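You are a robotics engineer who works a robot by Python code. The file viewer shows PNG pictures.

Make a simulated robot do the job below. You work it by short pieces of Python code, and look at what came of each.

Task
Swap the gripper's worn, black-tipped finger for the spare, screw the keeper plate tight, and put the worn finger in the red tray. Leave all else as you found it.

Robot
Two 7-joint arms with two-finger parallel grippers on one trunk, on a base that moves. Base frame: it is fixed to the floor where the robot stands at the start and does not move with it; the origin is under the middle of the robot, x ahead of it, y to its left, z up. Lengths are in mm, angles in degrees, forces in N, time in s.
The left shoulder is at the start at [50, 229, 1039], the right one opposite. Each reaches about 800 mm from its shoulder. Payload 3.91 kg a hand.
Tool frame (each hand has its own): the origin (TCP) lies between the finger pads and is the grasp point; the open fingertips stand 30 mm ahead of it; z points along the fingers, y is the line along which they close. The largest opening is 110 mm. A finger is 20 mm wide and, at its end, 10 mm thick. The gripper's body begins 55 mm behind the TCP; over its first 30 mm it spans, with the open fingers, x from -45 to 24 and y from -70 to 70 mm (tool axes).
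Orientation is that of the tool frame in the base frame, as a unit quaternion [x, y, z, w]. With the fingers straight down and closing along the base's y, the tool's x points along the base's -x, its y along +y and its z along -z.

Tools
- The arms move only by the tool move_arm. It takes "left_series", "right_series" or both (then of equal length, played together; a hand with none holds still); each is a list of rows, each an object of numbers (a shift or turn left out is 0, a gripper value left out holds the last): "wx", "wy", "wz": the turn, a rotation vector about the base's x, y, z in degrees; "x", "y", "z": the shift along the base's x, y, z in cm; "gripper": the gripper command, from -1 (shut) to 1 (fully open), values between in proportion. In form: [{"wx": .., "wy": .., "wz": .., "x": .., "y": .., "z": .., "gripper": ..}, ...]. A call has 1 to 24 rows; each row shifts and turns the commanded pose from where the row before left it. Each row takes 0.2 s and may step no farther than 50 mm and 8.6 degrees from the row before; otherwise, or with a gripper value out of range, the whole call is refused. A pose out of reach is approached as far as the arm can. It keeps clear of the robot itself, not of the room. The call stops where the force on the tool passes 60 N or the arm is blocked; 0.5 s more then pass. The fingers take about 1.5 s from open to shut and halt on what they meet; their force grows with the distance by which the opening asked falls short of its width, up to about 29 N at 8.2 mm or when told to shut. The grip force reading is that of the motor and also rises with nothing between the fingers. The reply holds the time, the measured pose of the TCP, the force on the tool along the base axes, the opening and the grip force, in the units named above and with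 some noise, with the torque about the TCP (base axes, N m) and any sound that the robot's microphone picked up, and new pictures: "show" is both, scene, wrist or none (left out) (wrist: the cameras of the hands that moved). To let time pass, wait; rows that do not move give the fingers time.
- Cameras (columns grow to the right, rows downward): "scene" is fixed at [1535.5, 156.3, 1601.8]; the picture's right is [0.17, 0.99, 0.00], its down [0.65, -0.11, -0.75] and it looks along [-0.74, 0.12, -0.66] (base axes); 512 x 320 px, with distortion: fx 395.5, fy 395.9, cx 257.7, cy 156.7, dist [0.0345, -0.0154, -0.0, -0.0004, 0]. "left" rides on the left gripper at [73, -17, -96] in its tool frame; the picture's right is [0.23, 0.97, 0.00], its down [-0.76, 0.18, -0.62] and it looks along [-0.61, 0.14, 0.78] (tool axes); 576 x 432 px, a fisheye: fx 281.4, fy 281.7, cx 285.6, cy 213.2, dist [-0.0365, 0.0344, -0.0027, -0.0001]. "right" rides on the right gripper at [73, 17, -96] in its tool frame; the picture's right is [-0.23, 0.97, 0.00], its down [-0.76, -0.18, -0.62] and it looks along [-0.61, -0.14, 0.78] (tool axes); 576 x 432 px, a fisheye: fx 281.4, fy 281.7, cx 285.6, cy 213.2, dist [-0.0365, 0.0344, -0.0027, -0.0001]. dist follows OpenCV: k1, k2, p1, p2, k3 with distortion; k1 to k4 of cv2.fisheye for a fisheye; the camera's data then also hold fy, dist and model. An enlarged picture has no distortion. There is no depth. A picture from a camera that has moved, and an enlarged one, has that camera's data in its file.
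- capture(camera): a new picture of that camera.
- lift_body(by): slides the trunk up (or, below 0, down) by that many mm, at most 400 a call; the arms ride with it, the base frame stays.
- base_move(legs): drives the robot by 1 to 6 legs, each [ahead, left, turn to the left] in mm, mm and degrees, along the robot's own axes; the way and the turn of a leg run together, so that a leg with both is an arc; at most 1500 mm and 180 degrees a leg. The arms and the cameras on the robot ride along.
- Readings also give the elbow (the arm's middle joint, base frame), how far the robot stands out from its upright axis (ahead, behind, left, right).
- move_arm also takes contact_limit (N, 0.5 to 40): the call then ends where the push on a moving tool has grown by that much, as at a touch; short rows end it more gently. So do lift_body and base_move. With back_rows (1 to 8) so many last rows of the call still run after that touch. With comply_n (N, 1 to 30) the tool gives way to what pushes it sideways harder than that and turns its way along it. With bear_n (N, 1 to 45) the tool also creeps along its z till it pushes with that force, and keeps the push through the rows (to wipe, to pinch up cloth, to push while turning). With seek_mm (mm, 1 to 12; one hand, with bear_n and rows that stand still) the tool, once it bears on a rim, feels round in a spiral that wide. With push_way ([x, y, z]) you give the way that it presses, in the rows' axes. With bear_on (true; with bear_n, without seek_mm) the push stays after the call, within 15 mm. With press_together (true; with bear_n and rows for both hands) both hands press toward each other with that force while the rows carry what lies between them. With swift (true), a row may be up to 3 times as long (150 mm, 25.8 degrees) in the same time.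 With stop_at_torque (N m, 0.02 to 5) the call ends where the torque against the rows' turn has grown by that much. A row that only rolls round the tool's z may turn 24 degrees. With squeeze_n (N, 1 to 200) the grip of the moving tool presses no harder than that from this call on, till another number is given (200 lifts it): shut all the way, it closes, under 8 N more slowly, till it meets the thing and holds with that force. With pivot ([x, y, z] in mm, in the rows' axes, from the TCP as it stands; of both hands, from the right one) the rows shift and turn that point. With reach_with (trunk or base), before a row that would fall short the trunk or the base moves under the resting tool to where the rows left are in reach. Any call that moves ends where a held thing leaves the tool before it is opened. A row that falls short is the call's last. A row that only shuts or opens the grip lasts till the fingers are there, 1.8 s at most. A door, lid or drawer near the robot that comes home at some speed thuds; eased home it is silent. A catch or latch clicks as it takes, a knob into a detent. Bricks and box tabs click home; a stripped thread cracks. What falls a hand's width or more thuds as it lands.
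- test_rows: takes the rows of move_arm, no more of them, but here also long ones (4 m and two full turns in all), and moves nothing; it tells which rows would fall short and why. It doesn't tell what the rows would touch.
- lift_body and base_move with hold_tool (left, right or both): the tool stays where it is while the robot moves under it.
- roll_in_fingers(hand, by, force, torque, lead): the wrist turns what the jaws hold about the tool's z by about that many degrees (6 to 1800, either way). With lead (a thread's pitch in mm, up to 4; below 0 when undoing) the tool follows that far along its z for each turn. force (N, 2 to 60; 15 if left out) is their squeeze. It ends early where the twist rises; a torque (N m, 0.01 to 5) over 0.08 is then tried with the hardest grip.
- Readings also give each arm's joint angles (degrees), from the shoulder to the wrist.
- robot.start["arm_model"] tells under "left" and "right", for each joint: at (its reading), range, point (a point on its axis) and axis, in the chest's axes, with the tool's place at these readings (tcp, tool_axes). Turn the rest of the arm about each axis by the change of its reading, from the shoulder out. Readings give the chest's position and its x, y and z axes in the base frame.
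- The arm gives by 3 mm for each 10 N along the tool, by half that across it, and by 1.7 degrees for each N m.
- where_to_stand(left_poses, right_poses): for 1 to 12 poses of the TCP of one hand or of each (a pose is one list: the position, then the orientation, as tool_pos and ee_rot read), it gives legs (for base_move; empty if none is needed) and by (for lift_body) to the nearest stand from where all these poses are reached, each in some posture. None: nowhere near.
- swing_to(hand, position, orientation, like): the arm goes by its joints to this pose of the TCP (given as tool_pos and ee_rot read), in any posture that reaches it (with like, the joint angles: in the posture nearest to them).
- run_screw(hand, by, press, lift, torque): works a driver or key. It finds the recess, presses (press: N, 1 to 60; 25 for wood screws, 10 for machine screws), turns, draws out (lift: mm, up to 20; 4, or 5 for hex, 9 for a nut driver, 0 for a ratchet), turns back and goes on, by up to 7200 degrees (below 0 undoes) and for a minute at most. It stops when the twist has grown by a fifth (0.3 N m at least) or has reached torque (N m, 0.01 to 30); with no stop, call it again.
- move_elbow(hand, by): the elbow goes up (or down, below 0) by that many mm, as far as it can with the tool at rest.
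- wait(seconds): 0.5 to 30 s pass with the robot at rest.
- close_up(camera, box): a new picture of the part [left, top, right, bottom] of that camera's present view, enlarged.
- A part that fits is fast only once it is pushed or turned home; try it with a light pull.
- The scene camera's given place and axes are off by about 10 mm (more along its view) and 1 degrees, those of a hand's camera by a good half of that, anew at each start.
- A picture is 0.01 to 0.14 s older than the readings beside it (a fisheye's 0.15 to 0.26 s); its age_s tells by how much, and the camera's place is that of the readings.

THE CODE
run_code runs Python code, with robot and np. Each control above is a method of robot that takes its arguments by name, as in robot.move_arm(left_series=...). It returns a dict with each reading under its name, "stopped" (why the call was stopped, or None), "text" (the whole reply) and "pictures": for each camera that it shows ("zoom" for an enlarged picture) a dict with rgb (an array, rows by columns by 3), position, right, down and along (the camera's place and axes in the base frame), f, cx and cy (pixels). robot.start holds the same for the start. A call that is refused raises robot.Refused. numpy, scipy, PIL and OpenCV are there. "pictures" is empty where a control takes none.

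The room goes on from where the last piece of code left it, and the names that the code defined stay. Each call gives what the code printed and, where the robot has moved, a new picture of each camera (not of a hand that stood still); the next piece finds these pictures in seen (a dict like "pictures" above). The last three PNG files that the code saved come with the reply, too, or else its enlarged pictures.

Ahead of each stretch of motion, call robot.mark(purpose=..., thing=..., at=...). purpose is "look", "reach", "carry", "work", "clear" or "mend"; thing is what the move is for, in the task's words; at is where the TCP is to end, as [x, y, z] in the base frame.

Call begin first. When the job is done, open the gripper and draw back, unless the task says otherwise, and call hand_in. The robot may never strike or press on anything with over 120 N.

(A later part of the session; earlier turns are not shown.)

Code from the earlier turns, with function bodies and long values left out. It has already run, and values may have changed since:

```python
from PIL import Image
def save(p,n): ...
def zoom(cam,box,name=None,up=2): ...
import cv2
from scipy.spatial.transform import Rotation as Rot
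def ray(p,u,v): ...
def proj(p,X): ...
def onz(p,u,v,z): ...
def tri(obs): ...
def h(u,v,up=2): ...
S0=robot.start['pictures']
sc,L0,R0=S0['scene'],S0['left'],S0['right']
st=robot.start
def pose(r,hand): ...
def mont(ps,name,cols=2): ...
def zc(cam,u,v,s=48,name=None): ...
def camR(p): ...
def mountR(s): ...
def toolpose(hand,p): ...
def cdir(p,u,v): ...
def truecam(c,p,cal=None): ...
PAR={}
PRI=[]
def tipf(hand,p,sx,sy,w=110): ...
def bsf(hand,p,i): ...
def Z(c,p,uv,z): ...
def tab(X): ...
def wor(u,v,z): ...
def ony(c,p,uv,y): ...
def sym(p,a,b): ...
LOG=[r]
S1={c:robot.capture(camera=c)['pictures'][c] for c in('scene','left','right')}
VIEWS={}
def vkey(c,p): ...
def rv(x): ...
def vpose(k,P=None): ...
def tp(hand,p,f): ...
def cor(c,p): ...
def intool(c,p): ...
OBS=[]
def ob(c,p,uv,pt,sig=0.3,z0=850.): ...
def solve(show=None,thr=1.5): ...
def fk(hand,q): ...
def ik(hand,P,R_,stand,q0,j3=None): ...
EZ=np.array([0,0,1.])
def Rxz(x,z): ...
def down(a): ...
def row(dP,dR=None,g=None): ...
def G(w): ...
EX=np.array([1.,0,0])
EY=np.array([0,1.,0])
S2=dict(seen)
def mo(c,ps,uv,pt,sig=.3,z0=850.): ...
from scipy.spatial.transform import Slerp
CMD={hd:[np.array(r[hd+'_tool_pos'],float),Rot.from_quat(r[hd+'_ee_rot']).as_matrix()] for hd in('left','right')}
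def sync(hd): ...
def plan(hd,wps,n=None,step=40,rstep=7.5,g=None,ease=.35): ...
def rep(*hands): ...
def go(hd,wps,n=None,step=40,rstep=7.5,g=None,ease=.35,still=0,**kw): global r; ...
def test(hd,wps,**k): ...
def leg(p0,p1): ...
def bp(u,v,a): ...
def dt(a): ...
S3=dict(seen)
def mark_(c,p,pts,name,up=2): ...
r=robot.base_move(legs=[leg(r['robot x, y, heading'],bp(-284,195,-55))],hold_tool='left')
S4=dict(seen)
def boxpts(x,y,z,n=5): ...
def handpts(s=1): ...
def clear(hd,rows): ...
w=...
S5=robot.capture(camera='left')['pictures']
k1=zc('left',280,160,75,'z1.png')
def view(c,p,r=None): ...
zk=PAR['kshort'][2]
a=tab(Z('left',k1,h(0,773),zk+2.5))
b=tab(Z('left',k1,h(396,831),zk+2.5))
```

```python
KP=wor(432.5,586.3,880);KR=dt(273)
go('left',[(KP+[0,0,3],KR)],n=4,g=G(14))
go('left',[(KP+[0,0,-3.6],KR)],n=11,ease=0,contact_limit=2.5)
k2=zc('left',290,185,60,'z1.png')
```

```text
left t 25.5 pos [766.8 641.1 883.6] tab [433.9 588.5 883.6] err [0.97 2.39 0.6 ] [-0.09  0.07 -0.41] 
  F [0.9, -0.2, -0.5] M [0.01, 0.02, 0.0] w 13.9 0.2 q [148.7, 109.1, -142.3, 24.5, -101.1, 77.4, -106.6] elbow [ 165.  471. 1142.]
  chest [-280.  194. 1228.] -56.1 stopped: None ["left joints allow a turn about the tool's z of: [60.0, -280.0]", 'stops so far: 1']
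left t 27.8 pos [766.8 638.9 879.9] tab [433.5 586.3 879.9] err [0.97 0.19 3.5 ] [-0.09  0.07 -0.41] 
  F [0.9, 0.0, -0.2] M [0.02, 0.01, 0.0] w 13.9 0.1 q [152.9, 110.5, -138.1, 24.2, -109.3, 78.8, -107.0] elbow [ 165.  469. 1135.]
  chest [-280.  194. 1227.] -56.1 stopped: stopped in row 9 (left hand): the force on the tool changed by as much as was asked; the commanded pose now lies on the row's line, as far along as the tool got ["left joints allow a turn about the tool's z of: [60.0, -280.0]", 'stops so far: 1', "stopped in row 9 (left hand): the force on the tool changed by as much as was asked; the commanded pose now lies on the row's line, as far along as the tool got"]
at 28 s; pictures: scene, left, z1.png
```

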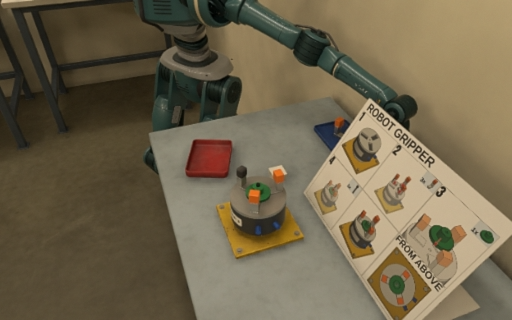

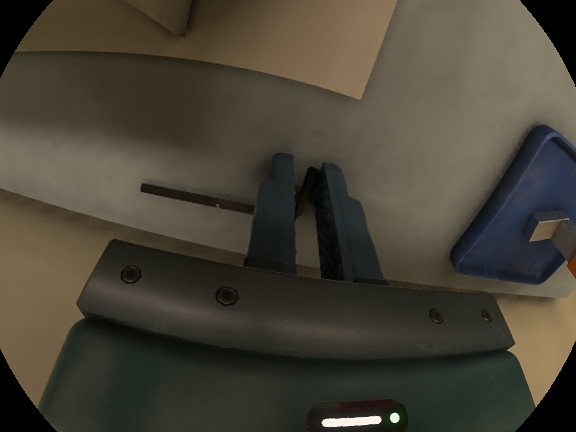

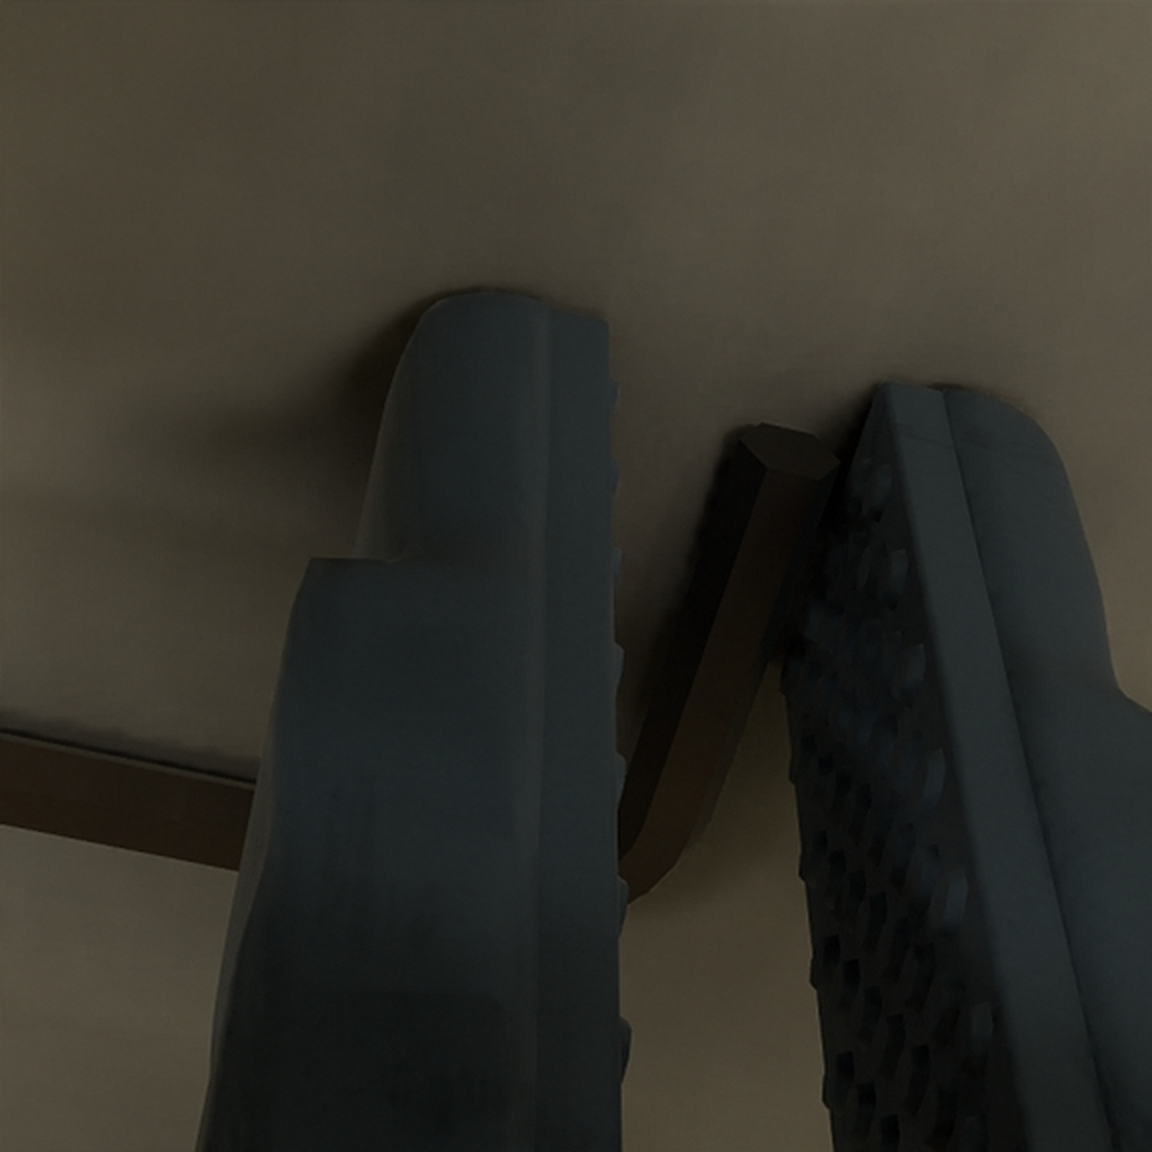

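```python
view('left',k2,r); rk2=r
print(onz(intool('left',k2),*h(786,451),27.4))
def grip(hd,g,n=1,**kw):
    global r
    r=robot.move_arm(**{hd+'_series':[{'gripper':float(g)}]+[row(np.zeros(3))]*(n-1)},**kw); LOG.append(r); rep(hd)
CMD['left']=[KP.copy(),KR]
grip('left',-1)
robot.mark(purpose='carry',thing='hex key',at=[700,330,1040])
go('left',[(wor(430,583,910),dt(271))],n=4)
k3=zc('left',235,190,105,'z1.png')
```

```text
[ 5.69  3.27 27.4 ]
left t 28.4 pos [766.8 638.9 879.9] tab [433.5 586.3 879.9] err [ 0.97  0.19 -0.1 ] [-0.18  0.14 -0.41] 
  F [0.0, -0.7, 0.4] M [0.03, 0.0, -0.02] w 4.7 29.3 q [152.9, 110.5, -138.1, 24.3, -109.3, 78.8, -107.0] elbow [ 166.  470. 1136.]
  chest [-280.  194. 1227.] -56.1 stopped: None ['left_mean force: [0.27, 0.15, 0.01]', 'right_mean force: [0.07, 0.06, -0.07]', "left joints allow a turn about the tool's z of: [60.0, -280.0]", 'stops so far: 1']
left t 29.7 pos [765.4 635.9 909.6] tab [431.5 583.6 909.6] err [ 1.4   0.91 -0.4 ] [-0.09  0.07 -0.13] 
  F [-0.9, 0.0, 0.8] M [0.03, 0.04, 0.0] w 4.7 29.7 q [139.0, 111.9, -126.1, 34.9, -108.0, 82.8, -103.4] elbow [ 146.  492. 1147.]
  chest [-280.  194. 1227.] -56.1 stopped: None ["left joints allow a turn about the tool's z of: [70.0, -280.0]", 'stops so far: 1']
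at 30 s; pictures: scene, left, z1.png
```

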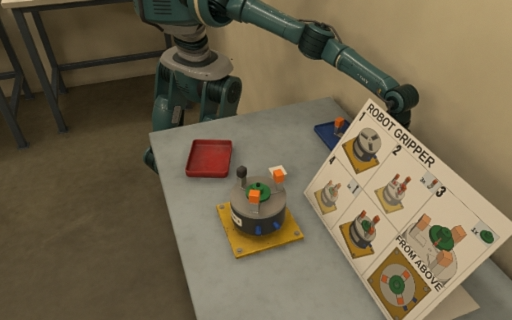

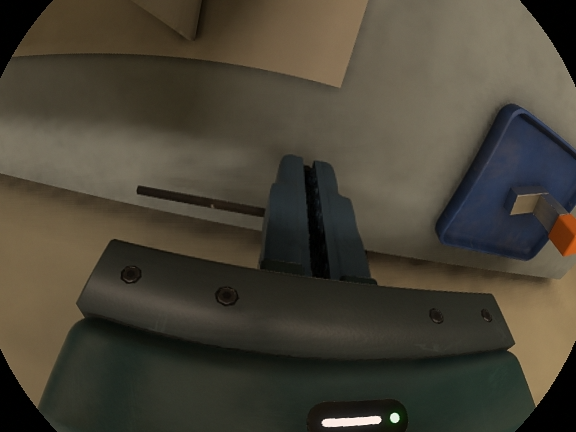

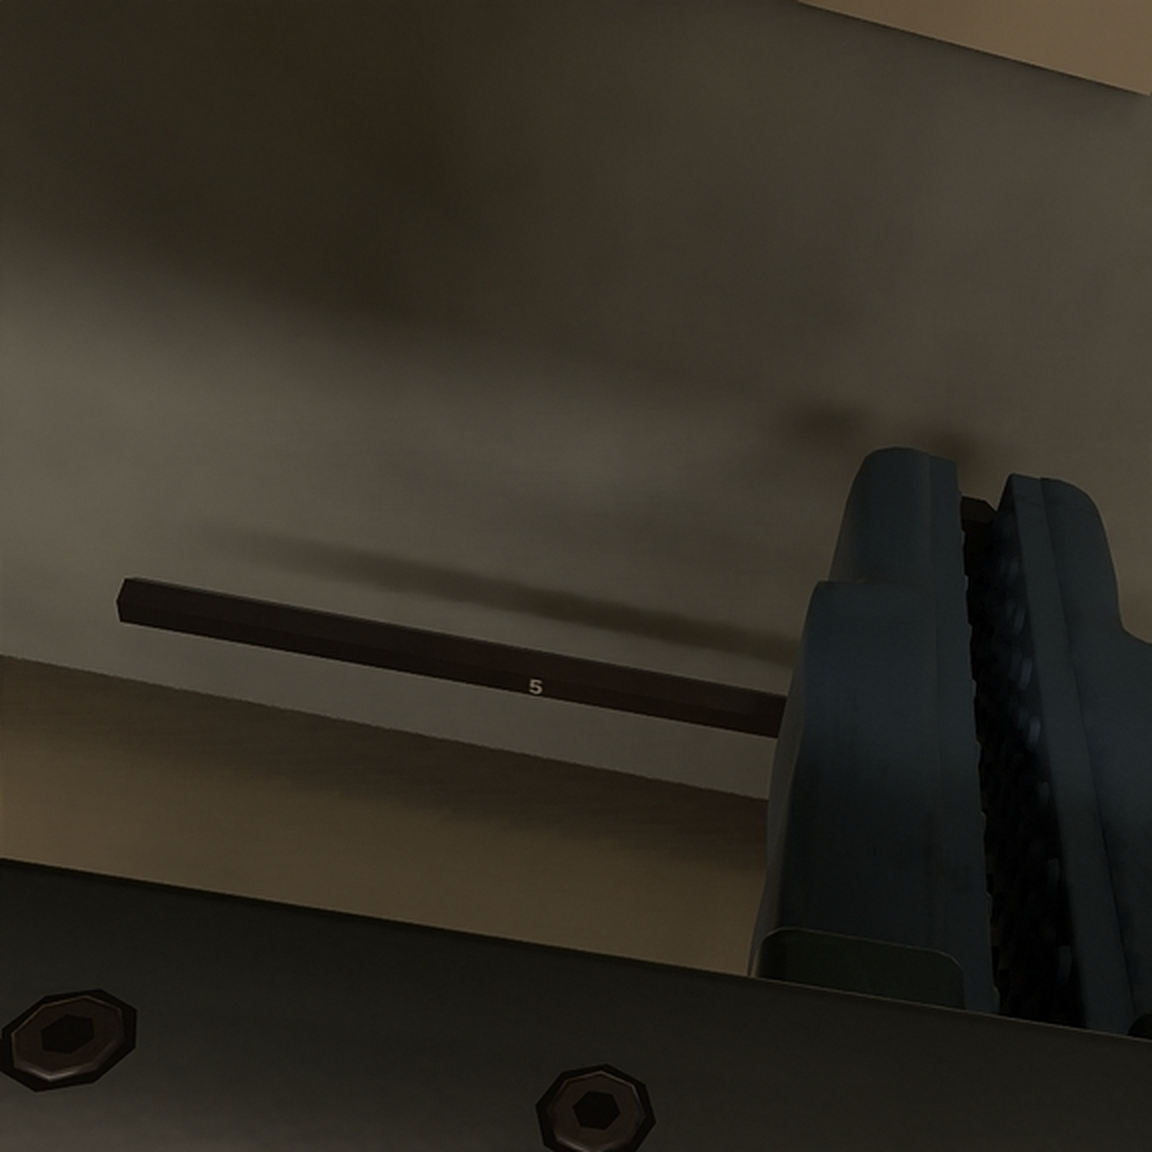

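```python
ob('left',k2,h(786,451),'kshort',.15)
print('tip in tool',onz(intool('left',k3),*h(129,600),27.4),'mark',onz(intool('left',k3),*h(535,687),24.9))
_hp=handpts
def handpts(s=1): return np.vstack([_hp(s),boxpts((-31,-25),(-94,0),(25,30))])
def Rb(): return rv([0,0,r['robot x, y, heading'][2]])
def rob(a,l,z): return np.r_[r['robot x, y, heading'][:2],0]+Rb()@[a,l,z]
RHO=Rxz(EX,-EY-EZ)
wout=[(wor(345,568,935),dt(270)),(wor(288,490,975),dt(270)),(wor(235,290,1020),Slerp([0,1],Rot.from_matrix([dt(270),Rb()@RHO]))(.35).as_matrix()),(rob(350,260,1030),Rb()@RHO)]
rows,_=plan('left',wout,step=40); clear('left',rows); print(len(rows),tab(wout[-1][0]))
print(robot.test_rows(left_series=rows[:24])['text'])
for uv in [(22,145),(66,127)]: print('other bench leg',tab(Z('scene',sc,uv,0)).round(0))
for uv in [(51,62),(62,101),(78,243),(330,17)]: print('legs seen by right',tab(Z('right',S4['right'],uv,0)).round(0))
```

```text
tip in tool [-27.6  -91.53  27.4 ] mark [-27.41 -44.65  24.9 ]
board,wall [(32, 31), (26, 34), (25, 38), (36, 44), (51, 54), (63, 73), (64, 101), (74, 130), (81, 159), (90, 190), (86, 223), (89, 257), (103, 290), (124, 318), (149, 344), (173, 367), (198, 389), (221, 408), (242, 426), (263, 441), (282, 455), (294, 468), (305, 480)]
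23 [ 128.4    49.06 1030.  ]
every row is in reach
other bench leg [-1369.  -758.     0.]
other bench leg [-1487.  -493.     0.]
legs seen by right [-1461.  -511.     0.]
legs seen by right [-1359.  -755.     0.]
legs seen by right [-1384. -2098.     0.]
legs seen by right [46. 67.  0.]
at 30 s; pictures: scene
```

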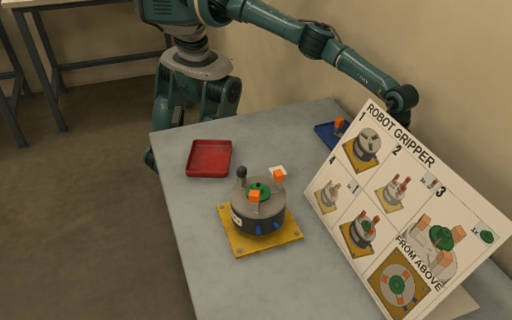

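```python
robot.mark(purpose='carry',thing='hex key',at=[float(x) for x in wor(226,188,1030)])
go('left',wout,step=40)
if not r['stopped'] and r['left_gripper_width']>4:
    p0=r['robot x, y, heading'];pm=bp(-230,-205,5);pB=bp(350,-230,70)
    legs=[leg(p0,pm),leg(pm,pB)];print(legs)
    r=robot.base_move(legs=legs);LOG.append(r);sync('left');sync('right');rep('left','right')
k4=zc('left',235,190,105,'z1.png')
```

```text
left t 34.8 pos [ 570.6   54.3 1029.5] tab [ 130.3   49.4 1029.5] err [ 1.79  0.64 -0.5 ] [ 0.13 -0.06 -0.01] 
  F [0.0, 0.0, -0.9] M [-0.01, 0.01, -0.01] w 4.7 28.6 q [100.4, 85.6, -113.4, 118.1, -51.5, 58.6, 15.7] elbow [ 218.  418. 1226.]
  chest [-280.  194. 1227.] -56.1 stopped: None ["left joints allow a turn about the tool's z of: [180.0, -160.0]", 'stops so far: 1']
[[230.56127481329156, -354.3400073015225, 61.1], [469.7122577231057, -393.6901922429572, 65.0]]
left t 42.3 pos [ 631.7  227.8 1029.2] tab [ 223.1  208.2 1029.2] err [0. 0. 0.] [ 0.  0. -0.] 
  F [0.0, -0.5, -0.4] M [0.01, -0.01, -0.01] w 4.7 29.0 q [100.4, 85.7, -113.4, 118.2, -51.5, 58.7, 15.7] elbow [-121.   49. 1226.]
right t 42.3 pos [ 899.7  196.4 1303.1] tab [ 480.3  126.7 1303.1] err [0. 0. 0.] [0. 0. 0.] 
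  F [1.0, 0.6, -0.4] M [-0.01, 0.0, -0.02] w 110.2 0.0 q [113.8, 12.5, -67.6, 90.5, -64.0, 115.1, -91.4] elbow [ 726.   17. 1360.]
  chest [ 360. -204. 1227.] 71.7 stopped: None ['stops so far: 1', 'cut short: leg 2']
at 42 s; pictures: scene, right, left, z1.png
```

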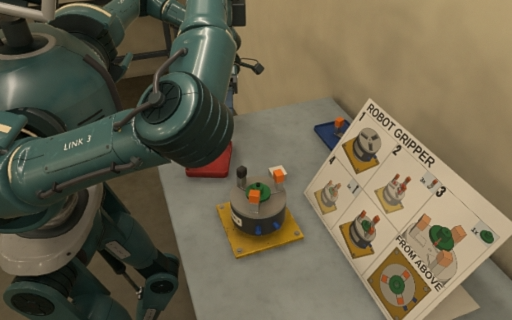

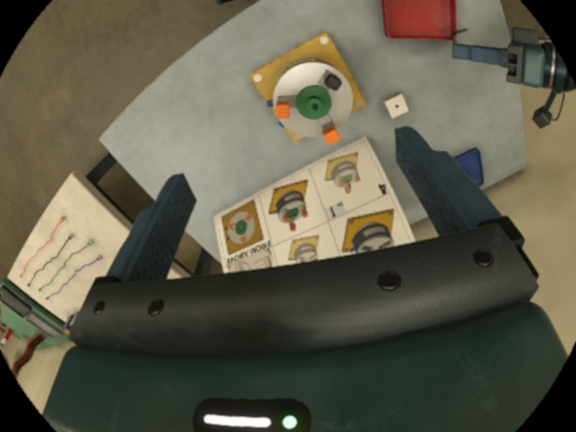

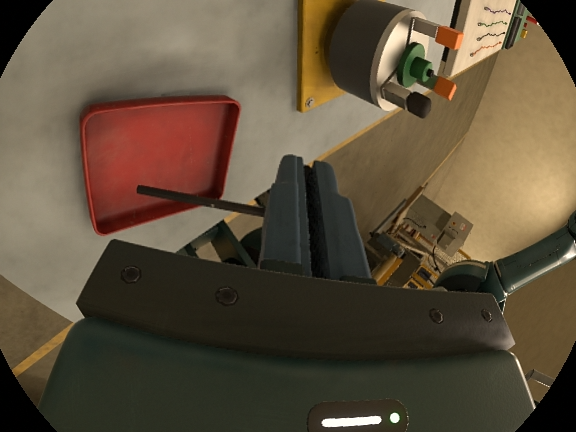

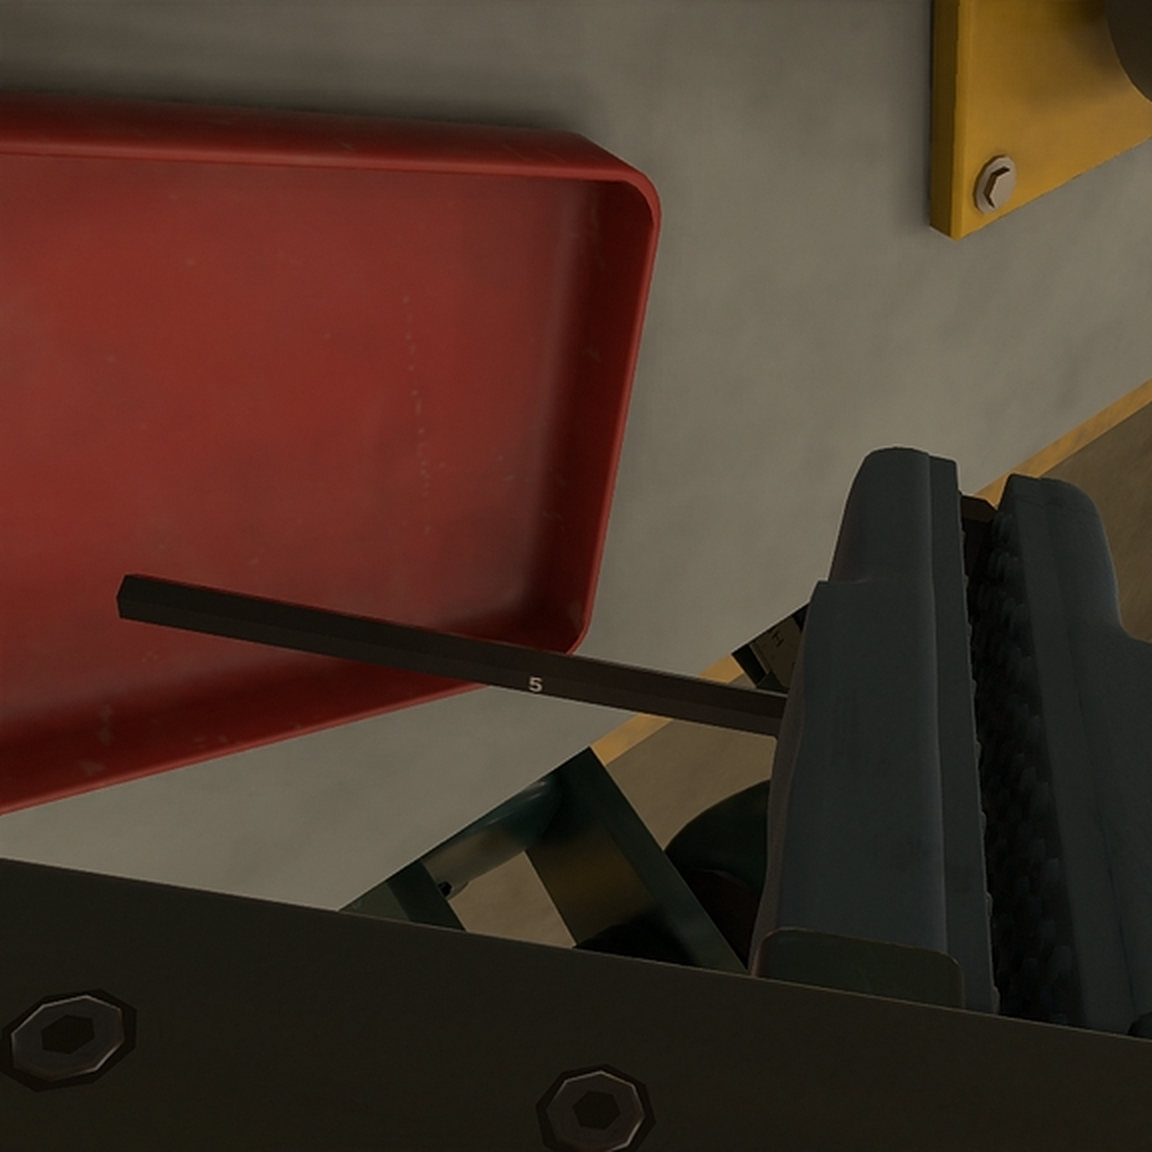

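```python
print(r['text'][-300:])
S6=dict(seen); r6=r
for hd in('left','right'): view(hd,S6[hd],r); print(VIEWS[vkey(hd,S6[hd])]['d'])
u1=zc('right',308,88,58,'z1.png')
u2=[zc('left',425,75,32),zc('left',310,103,15),zc('right',397,106,18),zc('right',462,45,25)]; mont(u2,'z2.png')
```

```text
0, 1359.9]
trunk travel left (down, up): [-448.0, 55.0]
robot x, y, heading: [844.2, -149.5, 82.6]
stands out: [450.0, 295.0, 599.0, 343.0]
chest position: [843.9, -151.4, 1227.3]
chest axes: [[0.1266, 0.992, -0.0002], [-0.992, 0.1266, 0.0001], [0.0001, 0.0001, 1.0]]
stops so far: 1
cut short: leg 2
[ 0.28  0.03 -0.05  0.85  0.01 -0.6 ]
[-0.05 -0.04 -0.    0.71  0.74 -0.54]
at 42 s; pictures: z1.png, z2.png
```

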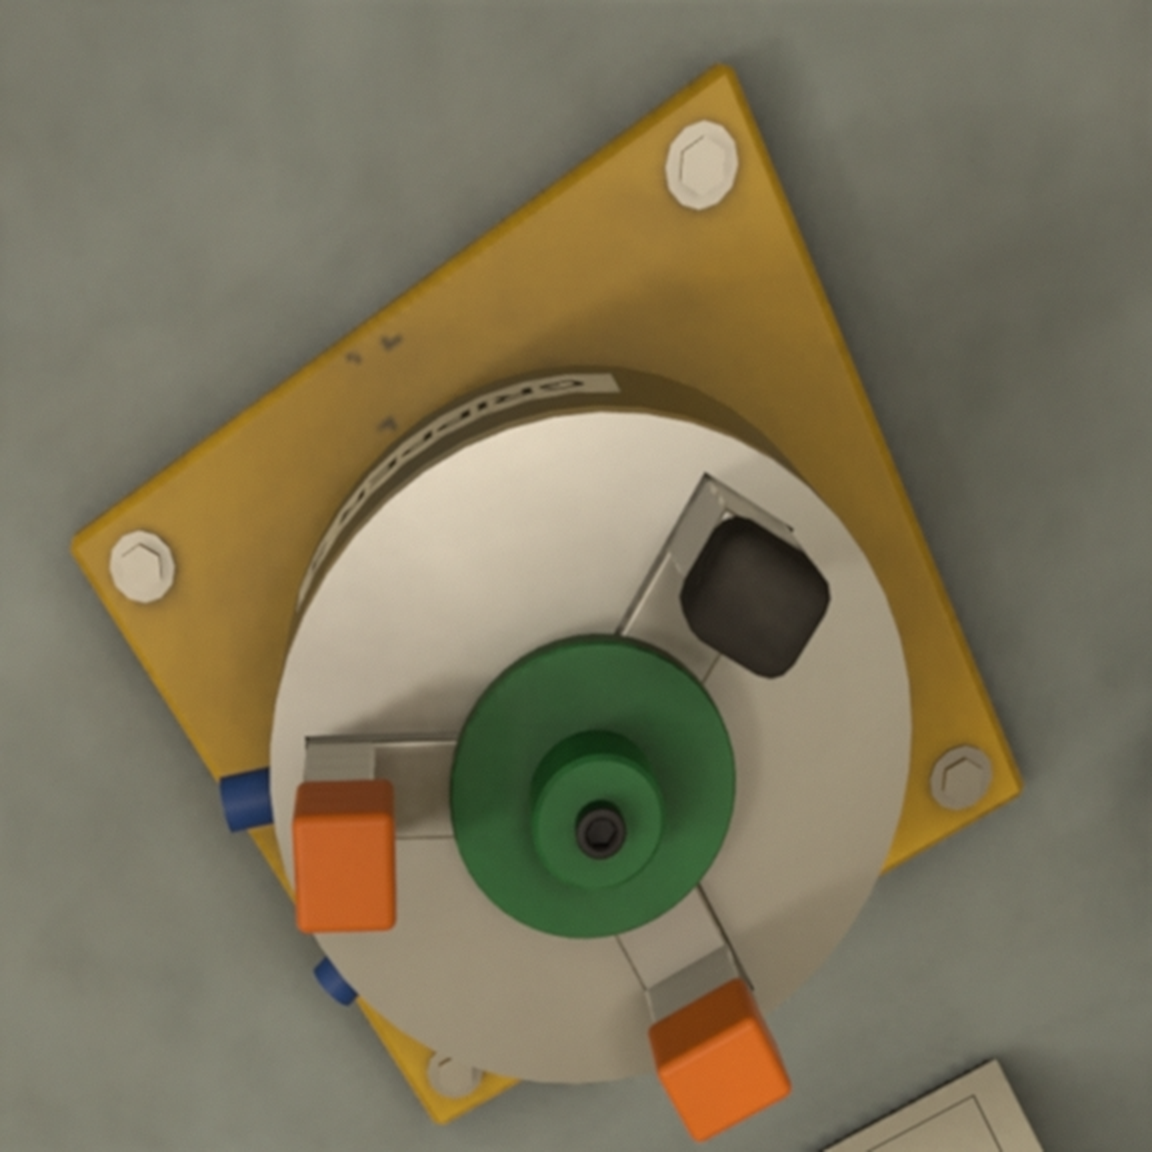

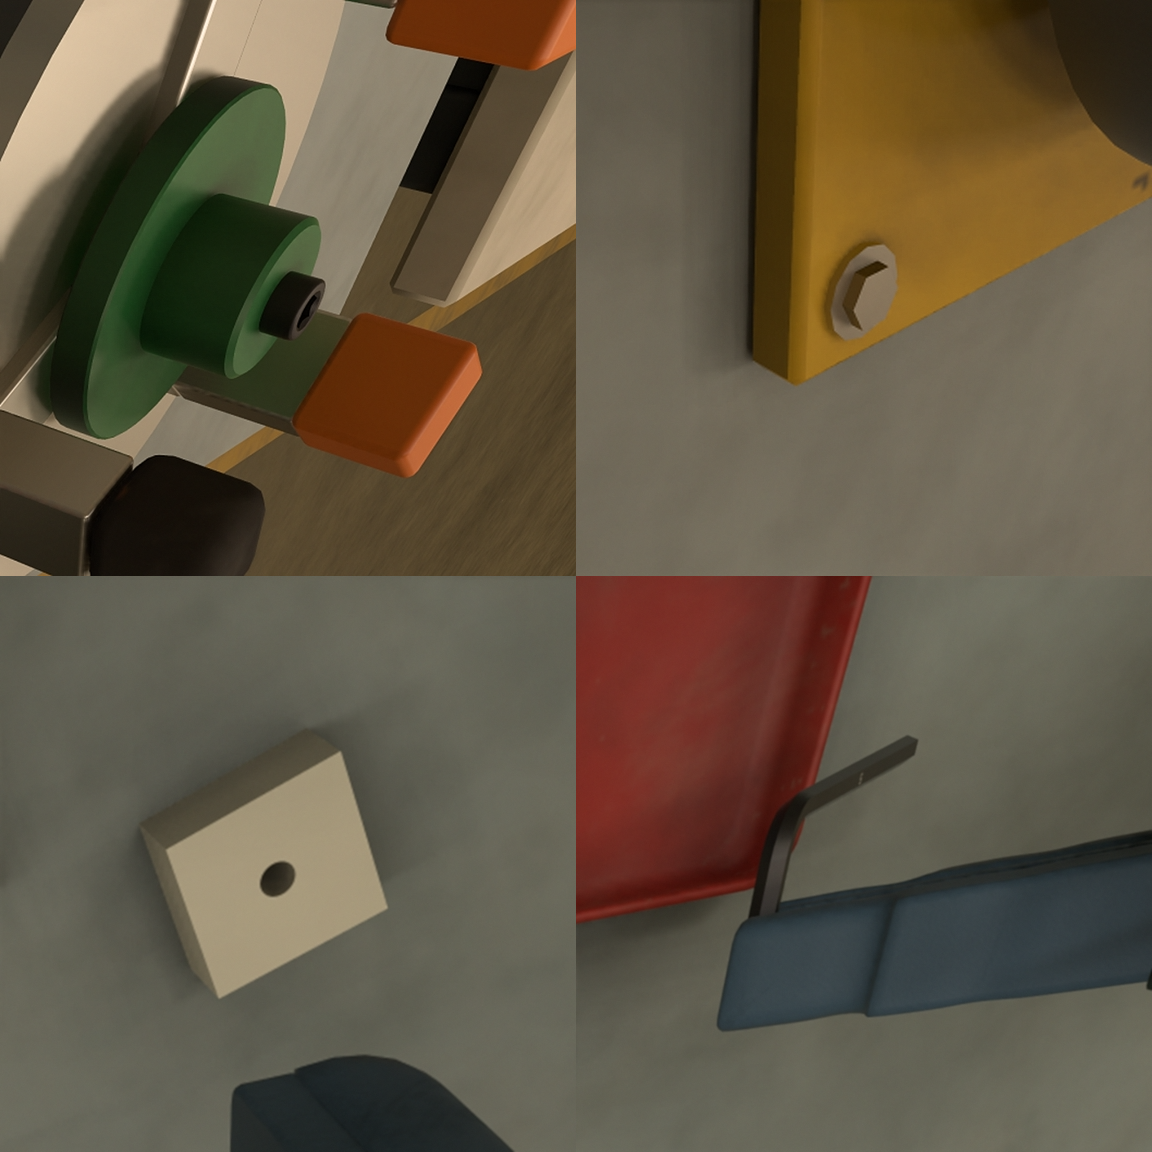

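```python
L_=[('b1',(701.5,165)),('b2',(142,566.5)),('b4',(961,777)),('screw',(601,833)),('pk1',(705,472)),('pk2',(794,529))]
for n,uv in L_: print(n,Z('right',u1,h(*uv),PAR[n][2])-PAR[n])
print(Z('left',u2[1],(864-576,291.5),PAR['b1'][2])-PAR['b1'])
for n,uv in L_: ob('right',u1,h(*uv),n,.25)
mo('left',u2,(309,309),'screw',.2);mo('left',u2,(865,291.5),'b1',.25)
for n,uv in [('wbh',(277.5,878.5)),('wb1',(341,751)),('wb2',(387,908)),('wb3',(219,998))]: mo('right',u2,uv,n,.25)
PRI.append(lambda P:(P['tc1'][2]-849.6)/.6)
solve(['tc1','screw','kshort','kmark','wbh','pk1','pk2'])
for k,v in VIEWS.items(): print(k,'read-cam',v['d'],'fit',PAR[k])
tl,Rl=vpose(vkey('left',S6['left']))
X,e=tri([(cor('left',k4),*h(129,597)),(cor('right',u2[3]),911-576,745-576)]); print('key tip',Rl.T@(X-tl),e)
X,e=tri([(cor('left',k4),*h(535,685)),(cor('right',u2[3]),861-576,778-576)]); print('mark',Rl.T@(X-tl),e)
print(proj(cor('right',u2[3]),[tl+Rl@np.array(x) for x in[(-10,12,30),(10,12,30),(-10,0,27.4),(-27.4,0,27.4)]])+576)
```

```text
b1 [-1.91  0.53  0.  ]
b2 [-2.15  0.71  0.  ]
b4 [-2.12  0.15  0.  ]
screw [-1.56  0.18  0.  ]
pk1 [-1.64  0.34  0.  ]
pk2 [-1.68  0.34  0.  ]
[ 0.7  -0.58  0.  ]
scene [ 1.41 -0.11 -0.15  0.35 -7.93  5.03] +- [0.1  0.07 0.06 1.37 1.96 1.5 ]
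left [ 0.11 -1.01 -0.24 -6.96  0.72  0.81] +- [0.06 0.05 0.04 0.14 0.39 0.48]
right [-0.25 -0.74 -0.02  0.63  4.35  4.7 ] +- [0.06 0.04 0.04 0.12 0.39 0.48]
tc1 [452.92 -17.69 849.52] +- [0.42 0.38 0.52]
screw [882.73 265.25 983.72] +- [0.46 0.32 0.65]
kshort [765.84 633.05 852.6 ] +- [0.46 0.57 0.87]
kmark [801.13 673.67 857.19] +- [0.56 0.83 1.01]
wbh [724.6  346.88 871.96] +- [0.39 0.33 0.71]
pk1 [845.57 219.55 948.45] +- [0.43 0.31 0.65]
pk2 [832.11 234.98 948.46] +- [0.43 0.32 0.66]
outliers [(100, 'left', 'kmark', 0.5), (102, 'right', 'kmark', 0.71), (103, 'left', 'bfoot', 0.68), (105, 'right', 'bfoot', 0.65), (124, 'left', 'kmark', 0.25)]
v_left_404.5_103.5_1209.6 read-cam [ 0.08 -0.02 -0.04 -0.95 -0.63  0.95] fit [ 0.06 -0.02 -0.02 -0.32 -0.34  0.56]
v_left_405.0_102.7_1399.0 read-cam [ 0.04 -0.02 -0.03 -0.75  1.03  1.14] fit [ 0.04 -0.02  0.   -0.84  0.46  1.07]
v_right_278.5_4.8_1208.9 read-cam [-0.19  0.02  0.04  0.77  0.82  0.39] fit [-0.04 -0.02 -0.02  0.72  0.88  0.47]
v_right_280.4_4.9_1399.3 read-cam [-0.13  0.03  0.03 -1.2   1.07 -0.23] fit [ 0.01  0.04  0.11 -1.08  1.03 -0.27]
v_left_522.7_223.6_1400.7 read-cam [-0.01  0.08  0.01 -0.93  1.49 -0.46] fit [ 0.04 -0.01  0.07 -0.27  1.05 -0.23]
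v_right_428.9_97.0_1399.4 read-cam [ 0.03 -0.04  0.18  0.37  0.43  0.56] fit [ 0.03 -0.02  0.12  0.36  0.39  0.32]
v_left_647.7_337.6_1155.8 read-cam [-0.   -0.07 -0.12 -0.13 -0.67 -1.17] fit [-0.06 -0.02 -0.05 -0.05 -0.74 -0.4 ]
v_left_796.7_568.0_1007.5 read-cam [-0.05 -0.11  0.05 -0.25  0.14 -2.29] fit [-0.06 -0.02 -0.06 -2.57 -0.59 -1.9 ]
v_left_801.1_572.4_976.5 read-cam [ 0.18 -0.01 -0.   -0.75 -0.32 -0.84] fit [ 0.09 -0.01  0.    0.27 -0.01 -0.63]
v_left_561.6_310.7_1085.4 read-cam [ 0.28  0.03 -0.05  0.85  0.01 -0.6 ] fit [ 0.14  0.04 -0.04  0.41 -0.11 -0.73]
v_right_873.1_125.1_1399.1 read-cam [-0.05 -0.04 -0.    0.71  0.74 -0.54] fit [-0.03 -0.08 -0.04  0.8   0.4  -0.07]
key tip [-28.06 -91.91  27.27] [0.58, 0.58]
mark [-27.6  -44.78  25.26] [0.06, 0.06]
[[ 734.79  926.23]
 [ 713.5  1032.21]
 [ 766.54  912.84]
 [ 787.46  814.04]]
at 42 s; pictures: none, as the robot has not moved
```

```python
RHR=Rxz(-Rl[:,0],-Rl[:,1]); PHR=tl+Rl@[-27.6,-8,27.5]; HO_L=(tl.copy(),Rl.copy())
robot.mark(purpose='reach',thing='hex key',at=PHR.tolist())
w=[(PHR-RHR[:,2]*130,RHR),(PHR-RHR[:,2]*55,RHR)]
test('right',w+[(PHR,RHR)],g=G(18))
go('right',w,g=G(18))
S7={c:robot.capture(camera=c)['pictures'][c] for c in('left','right')}
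v1=zc('right',285,170,60,'z1.png'); v2=zc('left',350,200,75,'z2.png')
```

```text
every row is in reach
right t 45.1 pos [ 679.2  194.1 1044.2] tab [ 263.4  166.1 1044.2] err [-0.73  0.65  1.45] [-0.21  0.09 -0.12] 
  F [1.4, 0.5, 0.1] M [-0.01, -0.02, -0.02] w 17.5 0.1 q [78.6, 3.1, -89.0, 103.5, -110.7, 48.8, -76.1] elbow [ 683.   64. 1168.]
  chest [ 360. -204. 1227.] 71.7 stopped: None ["right joints allow a turn about the tool's z of: [270.0, -190.0]", 'stops so far: 1']
at 45 s; pictures: scene, right, z1.png, z2.png
```

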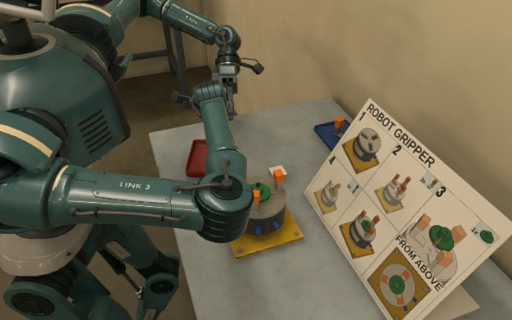

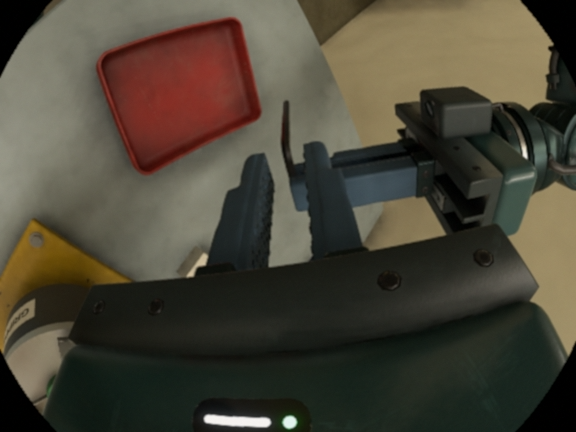

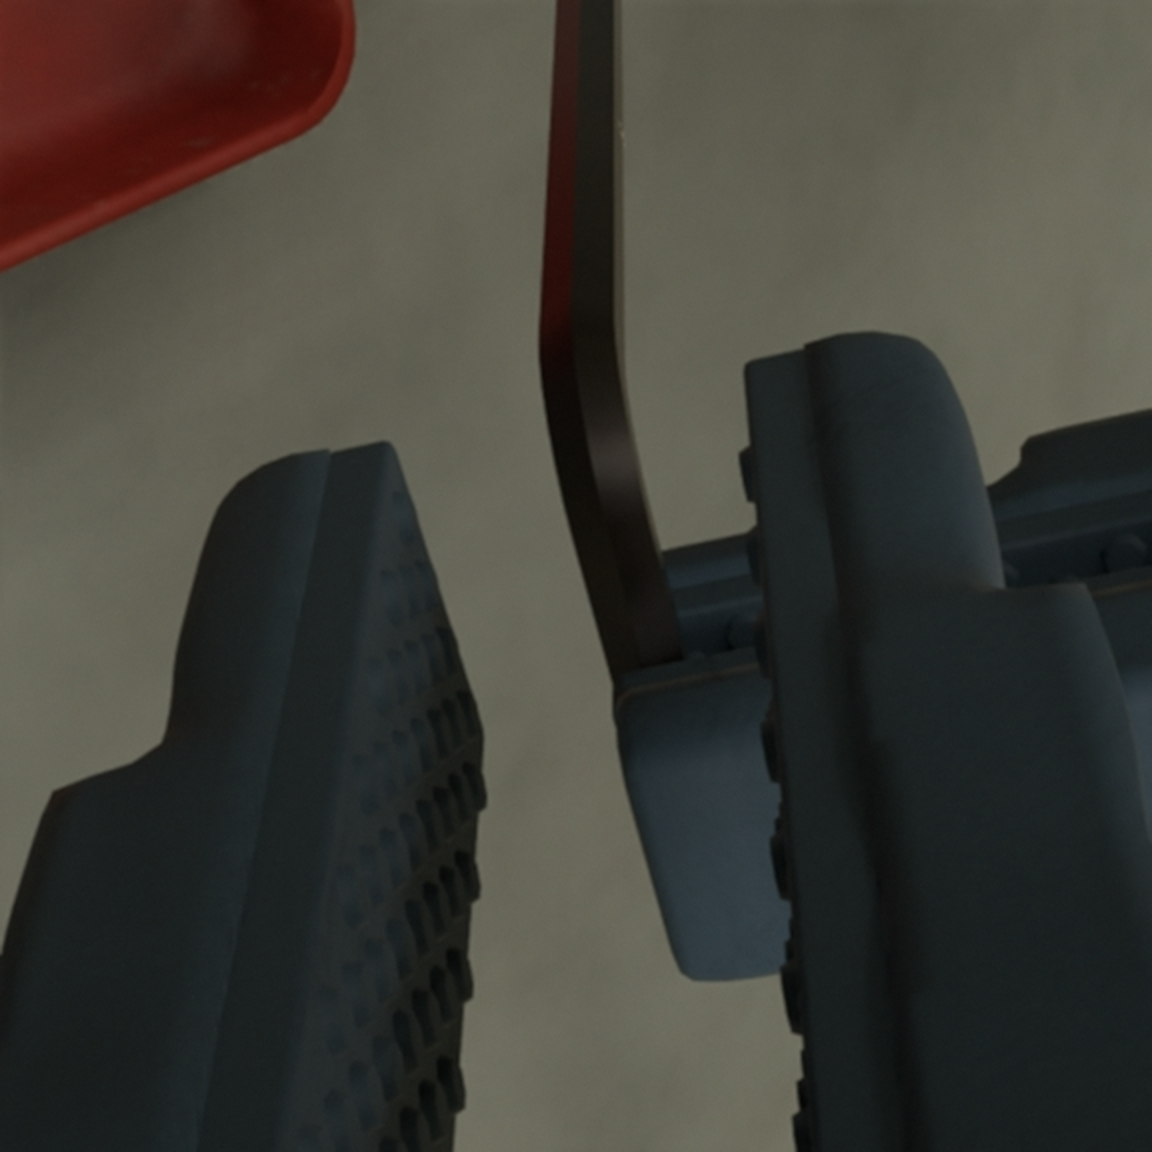

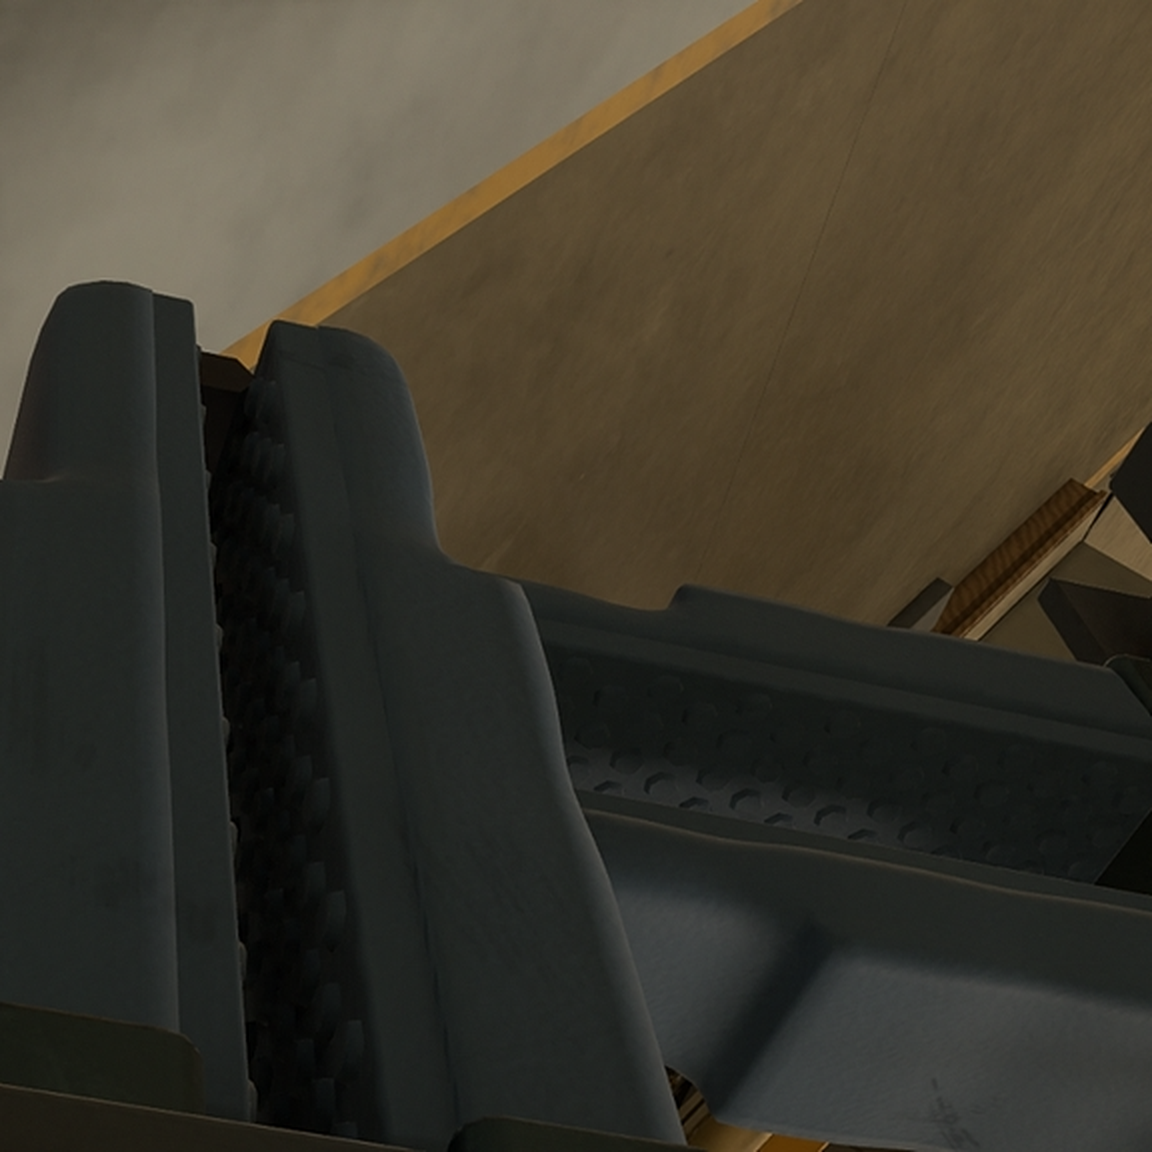

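```python
def draw(q,lines,name,up=2,gain=1.0):
    im=cv2.resize(np.clip(q['rgb']*gain,0,255).astype(np.uint8),None,fx=up,fy=up,interpolation=cv2.INTER_CUBIC)
    for ln in lines:
        P=((proj(q,ln)+.5)*up-.5)
        cv2.polylines(im,[np.round(np.clip(P,-1e4,1e4)*16).astype(np.int32)],False,(255,0,255),1,cv2.LINE_AA,4)
    Image.fromarray(im).save(name)
def keylines(zb,x=0,y=0):
    a=np.radians(np.arange(7)*60.);hx=np.stack([2.887*np.cos(a)+x,2.887*np.sin(a)+y,0*a],1)
    return [hx+[0,0,zb+91.6],hx+[0,0,zb+44.7],hx+[0,0,zb+8]]
v3=zc('right',287,140,48)
draw(intool('right',v3),keylines(47),'z1.png',gain=1.6)
```

```text
at 45 s; pictures: z1.png
```

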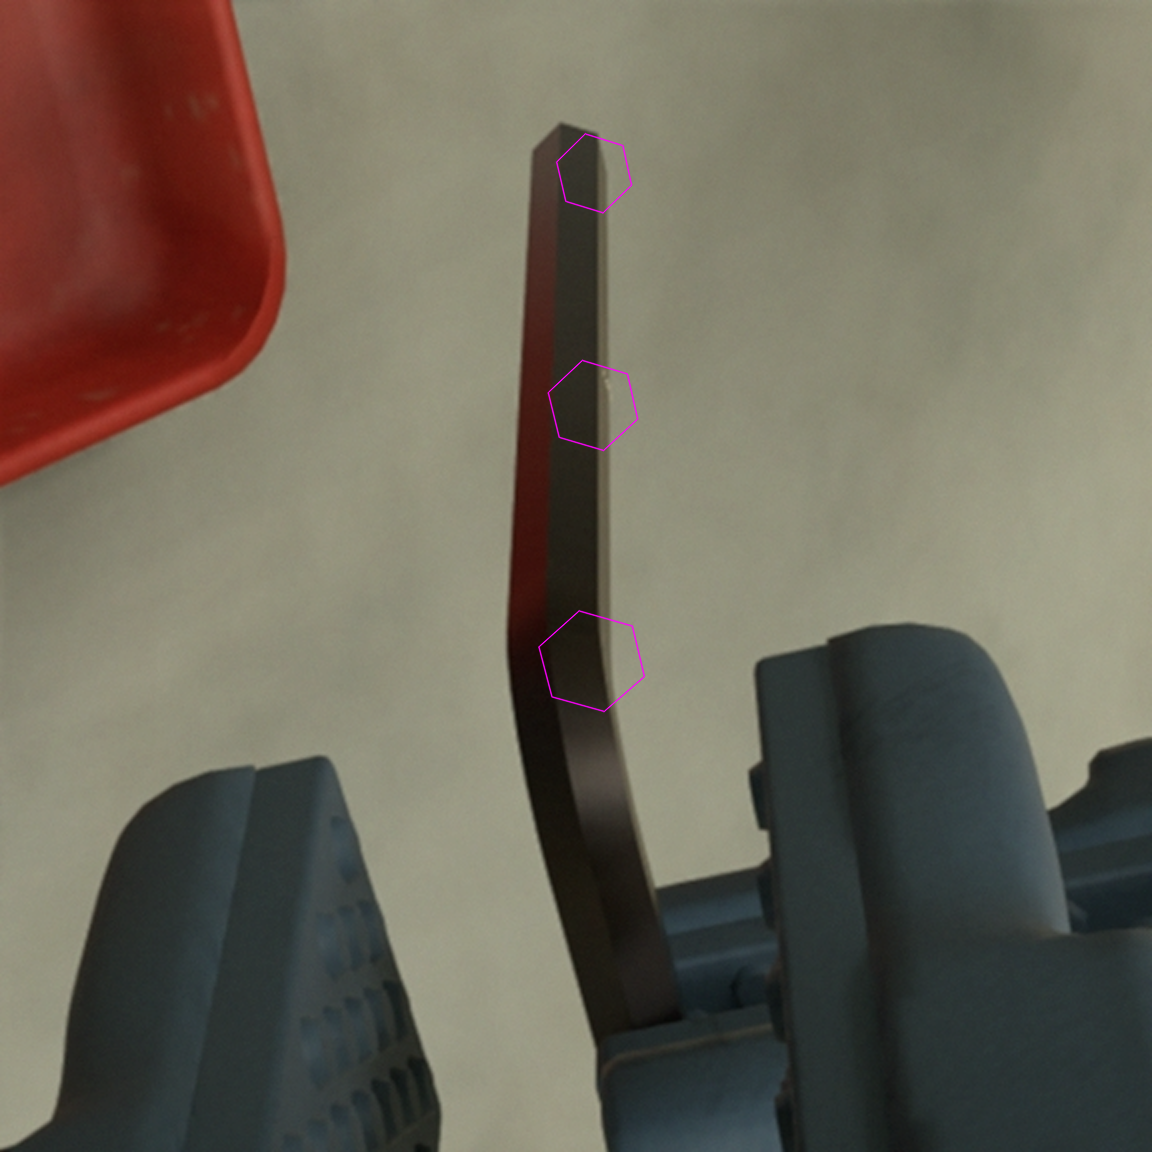

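```python
PHR2=PHR+RHR@[0.2,-1.3,0]
go('right',[(PHR2,RHR)],n=7,still=1)
v3=zc('right',290,170,65)
draw(intool('right',v3),keylines(-8),'z1.png',gain=1.6)
```

```text
right t 47.0 pos [ 642.7  199.6 1004.3] tab [ 228.6  178.4 1004.3] err [0.51 1.37 1.3 ] [-0.21  0.09 -0.12] 
  F [1.3, 0.3, 0.0] M [-0.04, 0.0, 0.02] w 17.5 0.0 q [74.5, -3.7, -92.5, 94.6, -114.4, 45.4, -77.4] elbow [ 651.   68. 1143.]
  chest [ 360. -204. 1227.] 71.7 stopped: None ["right joints allow a turn about the tool's z of: [220.0, -190.0]", 'stops so far: 1']
at 47 s; pictures: scene, right, z1.png
```

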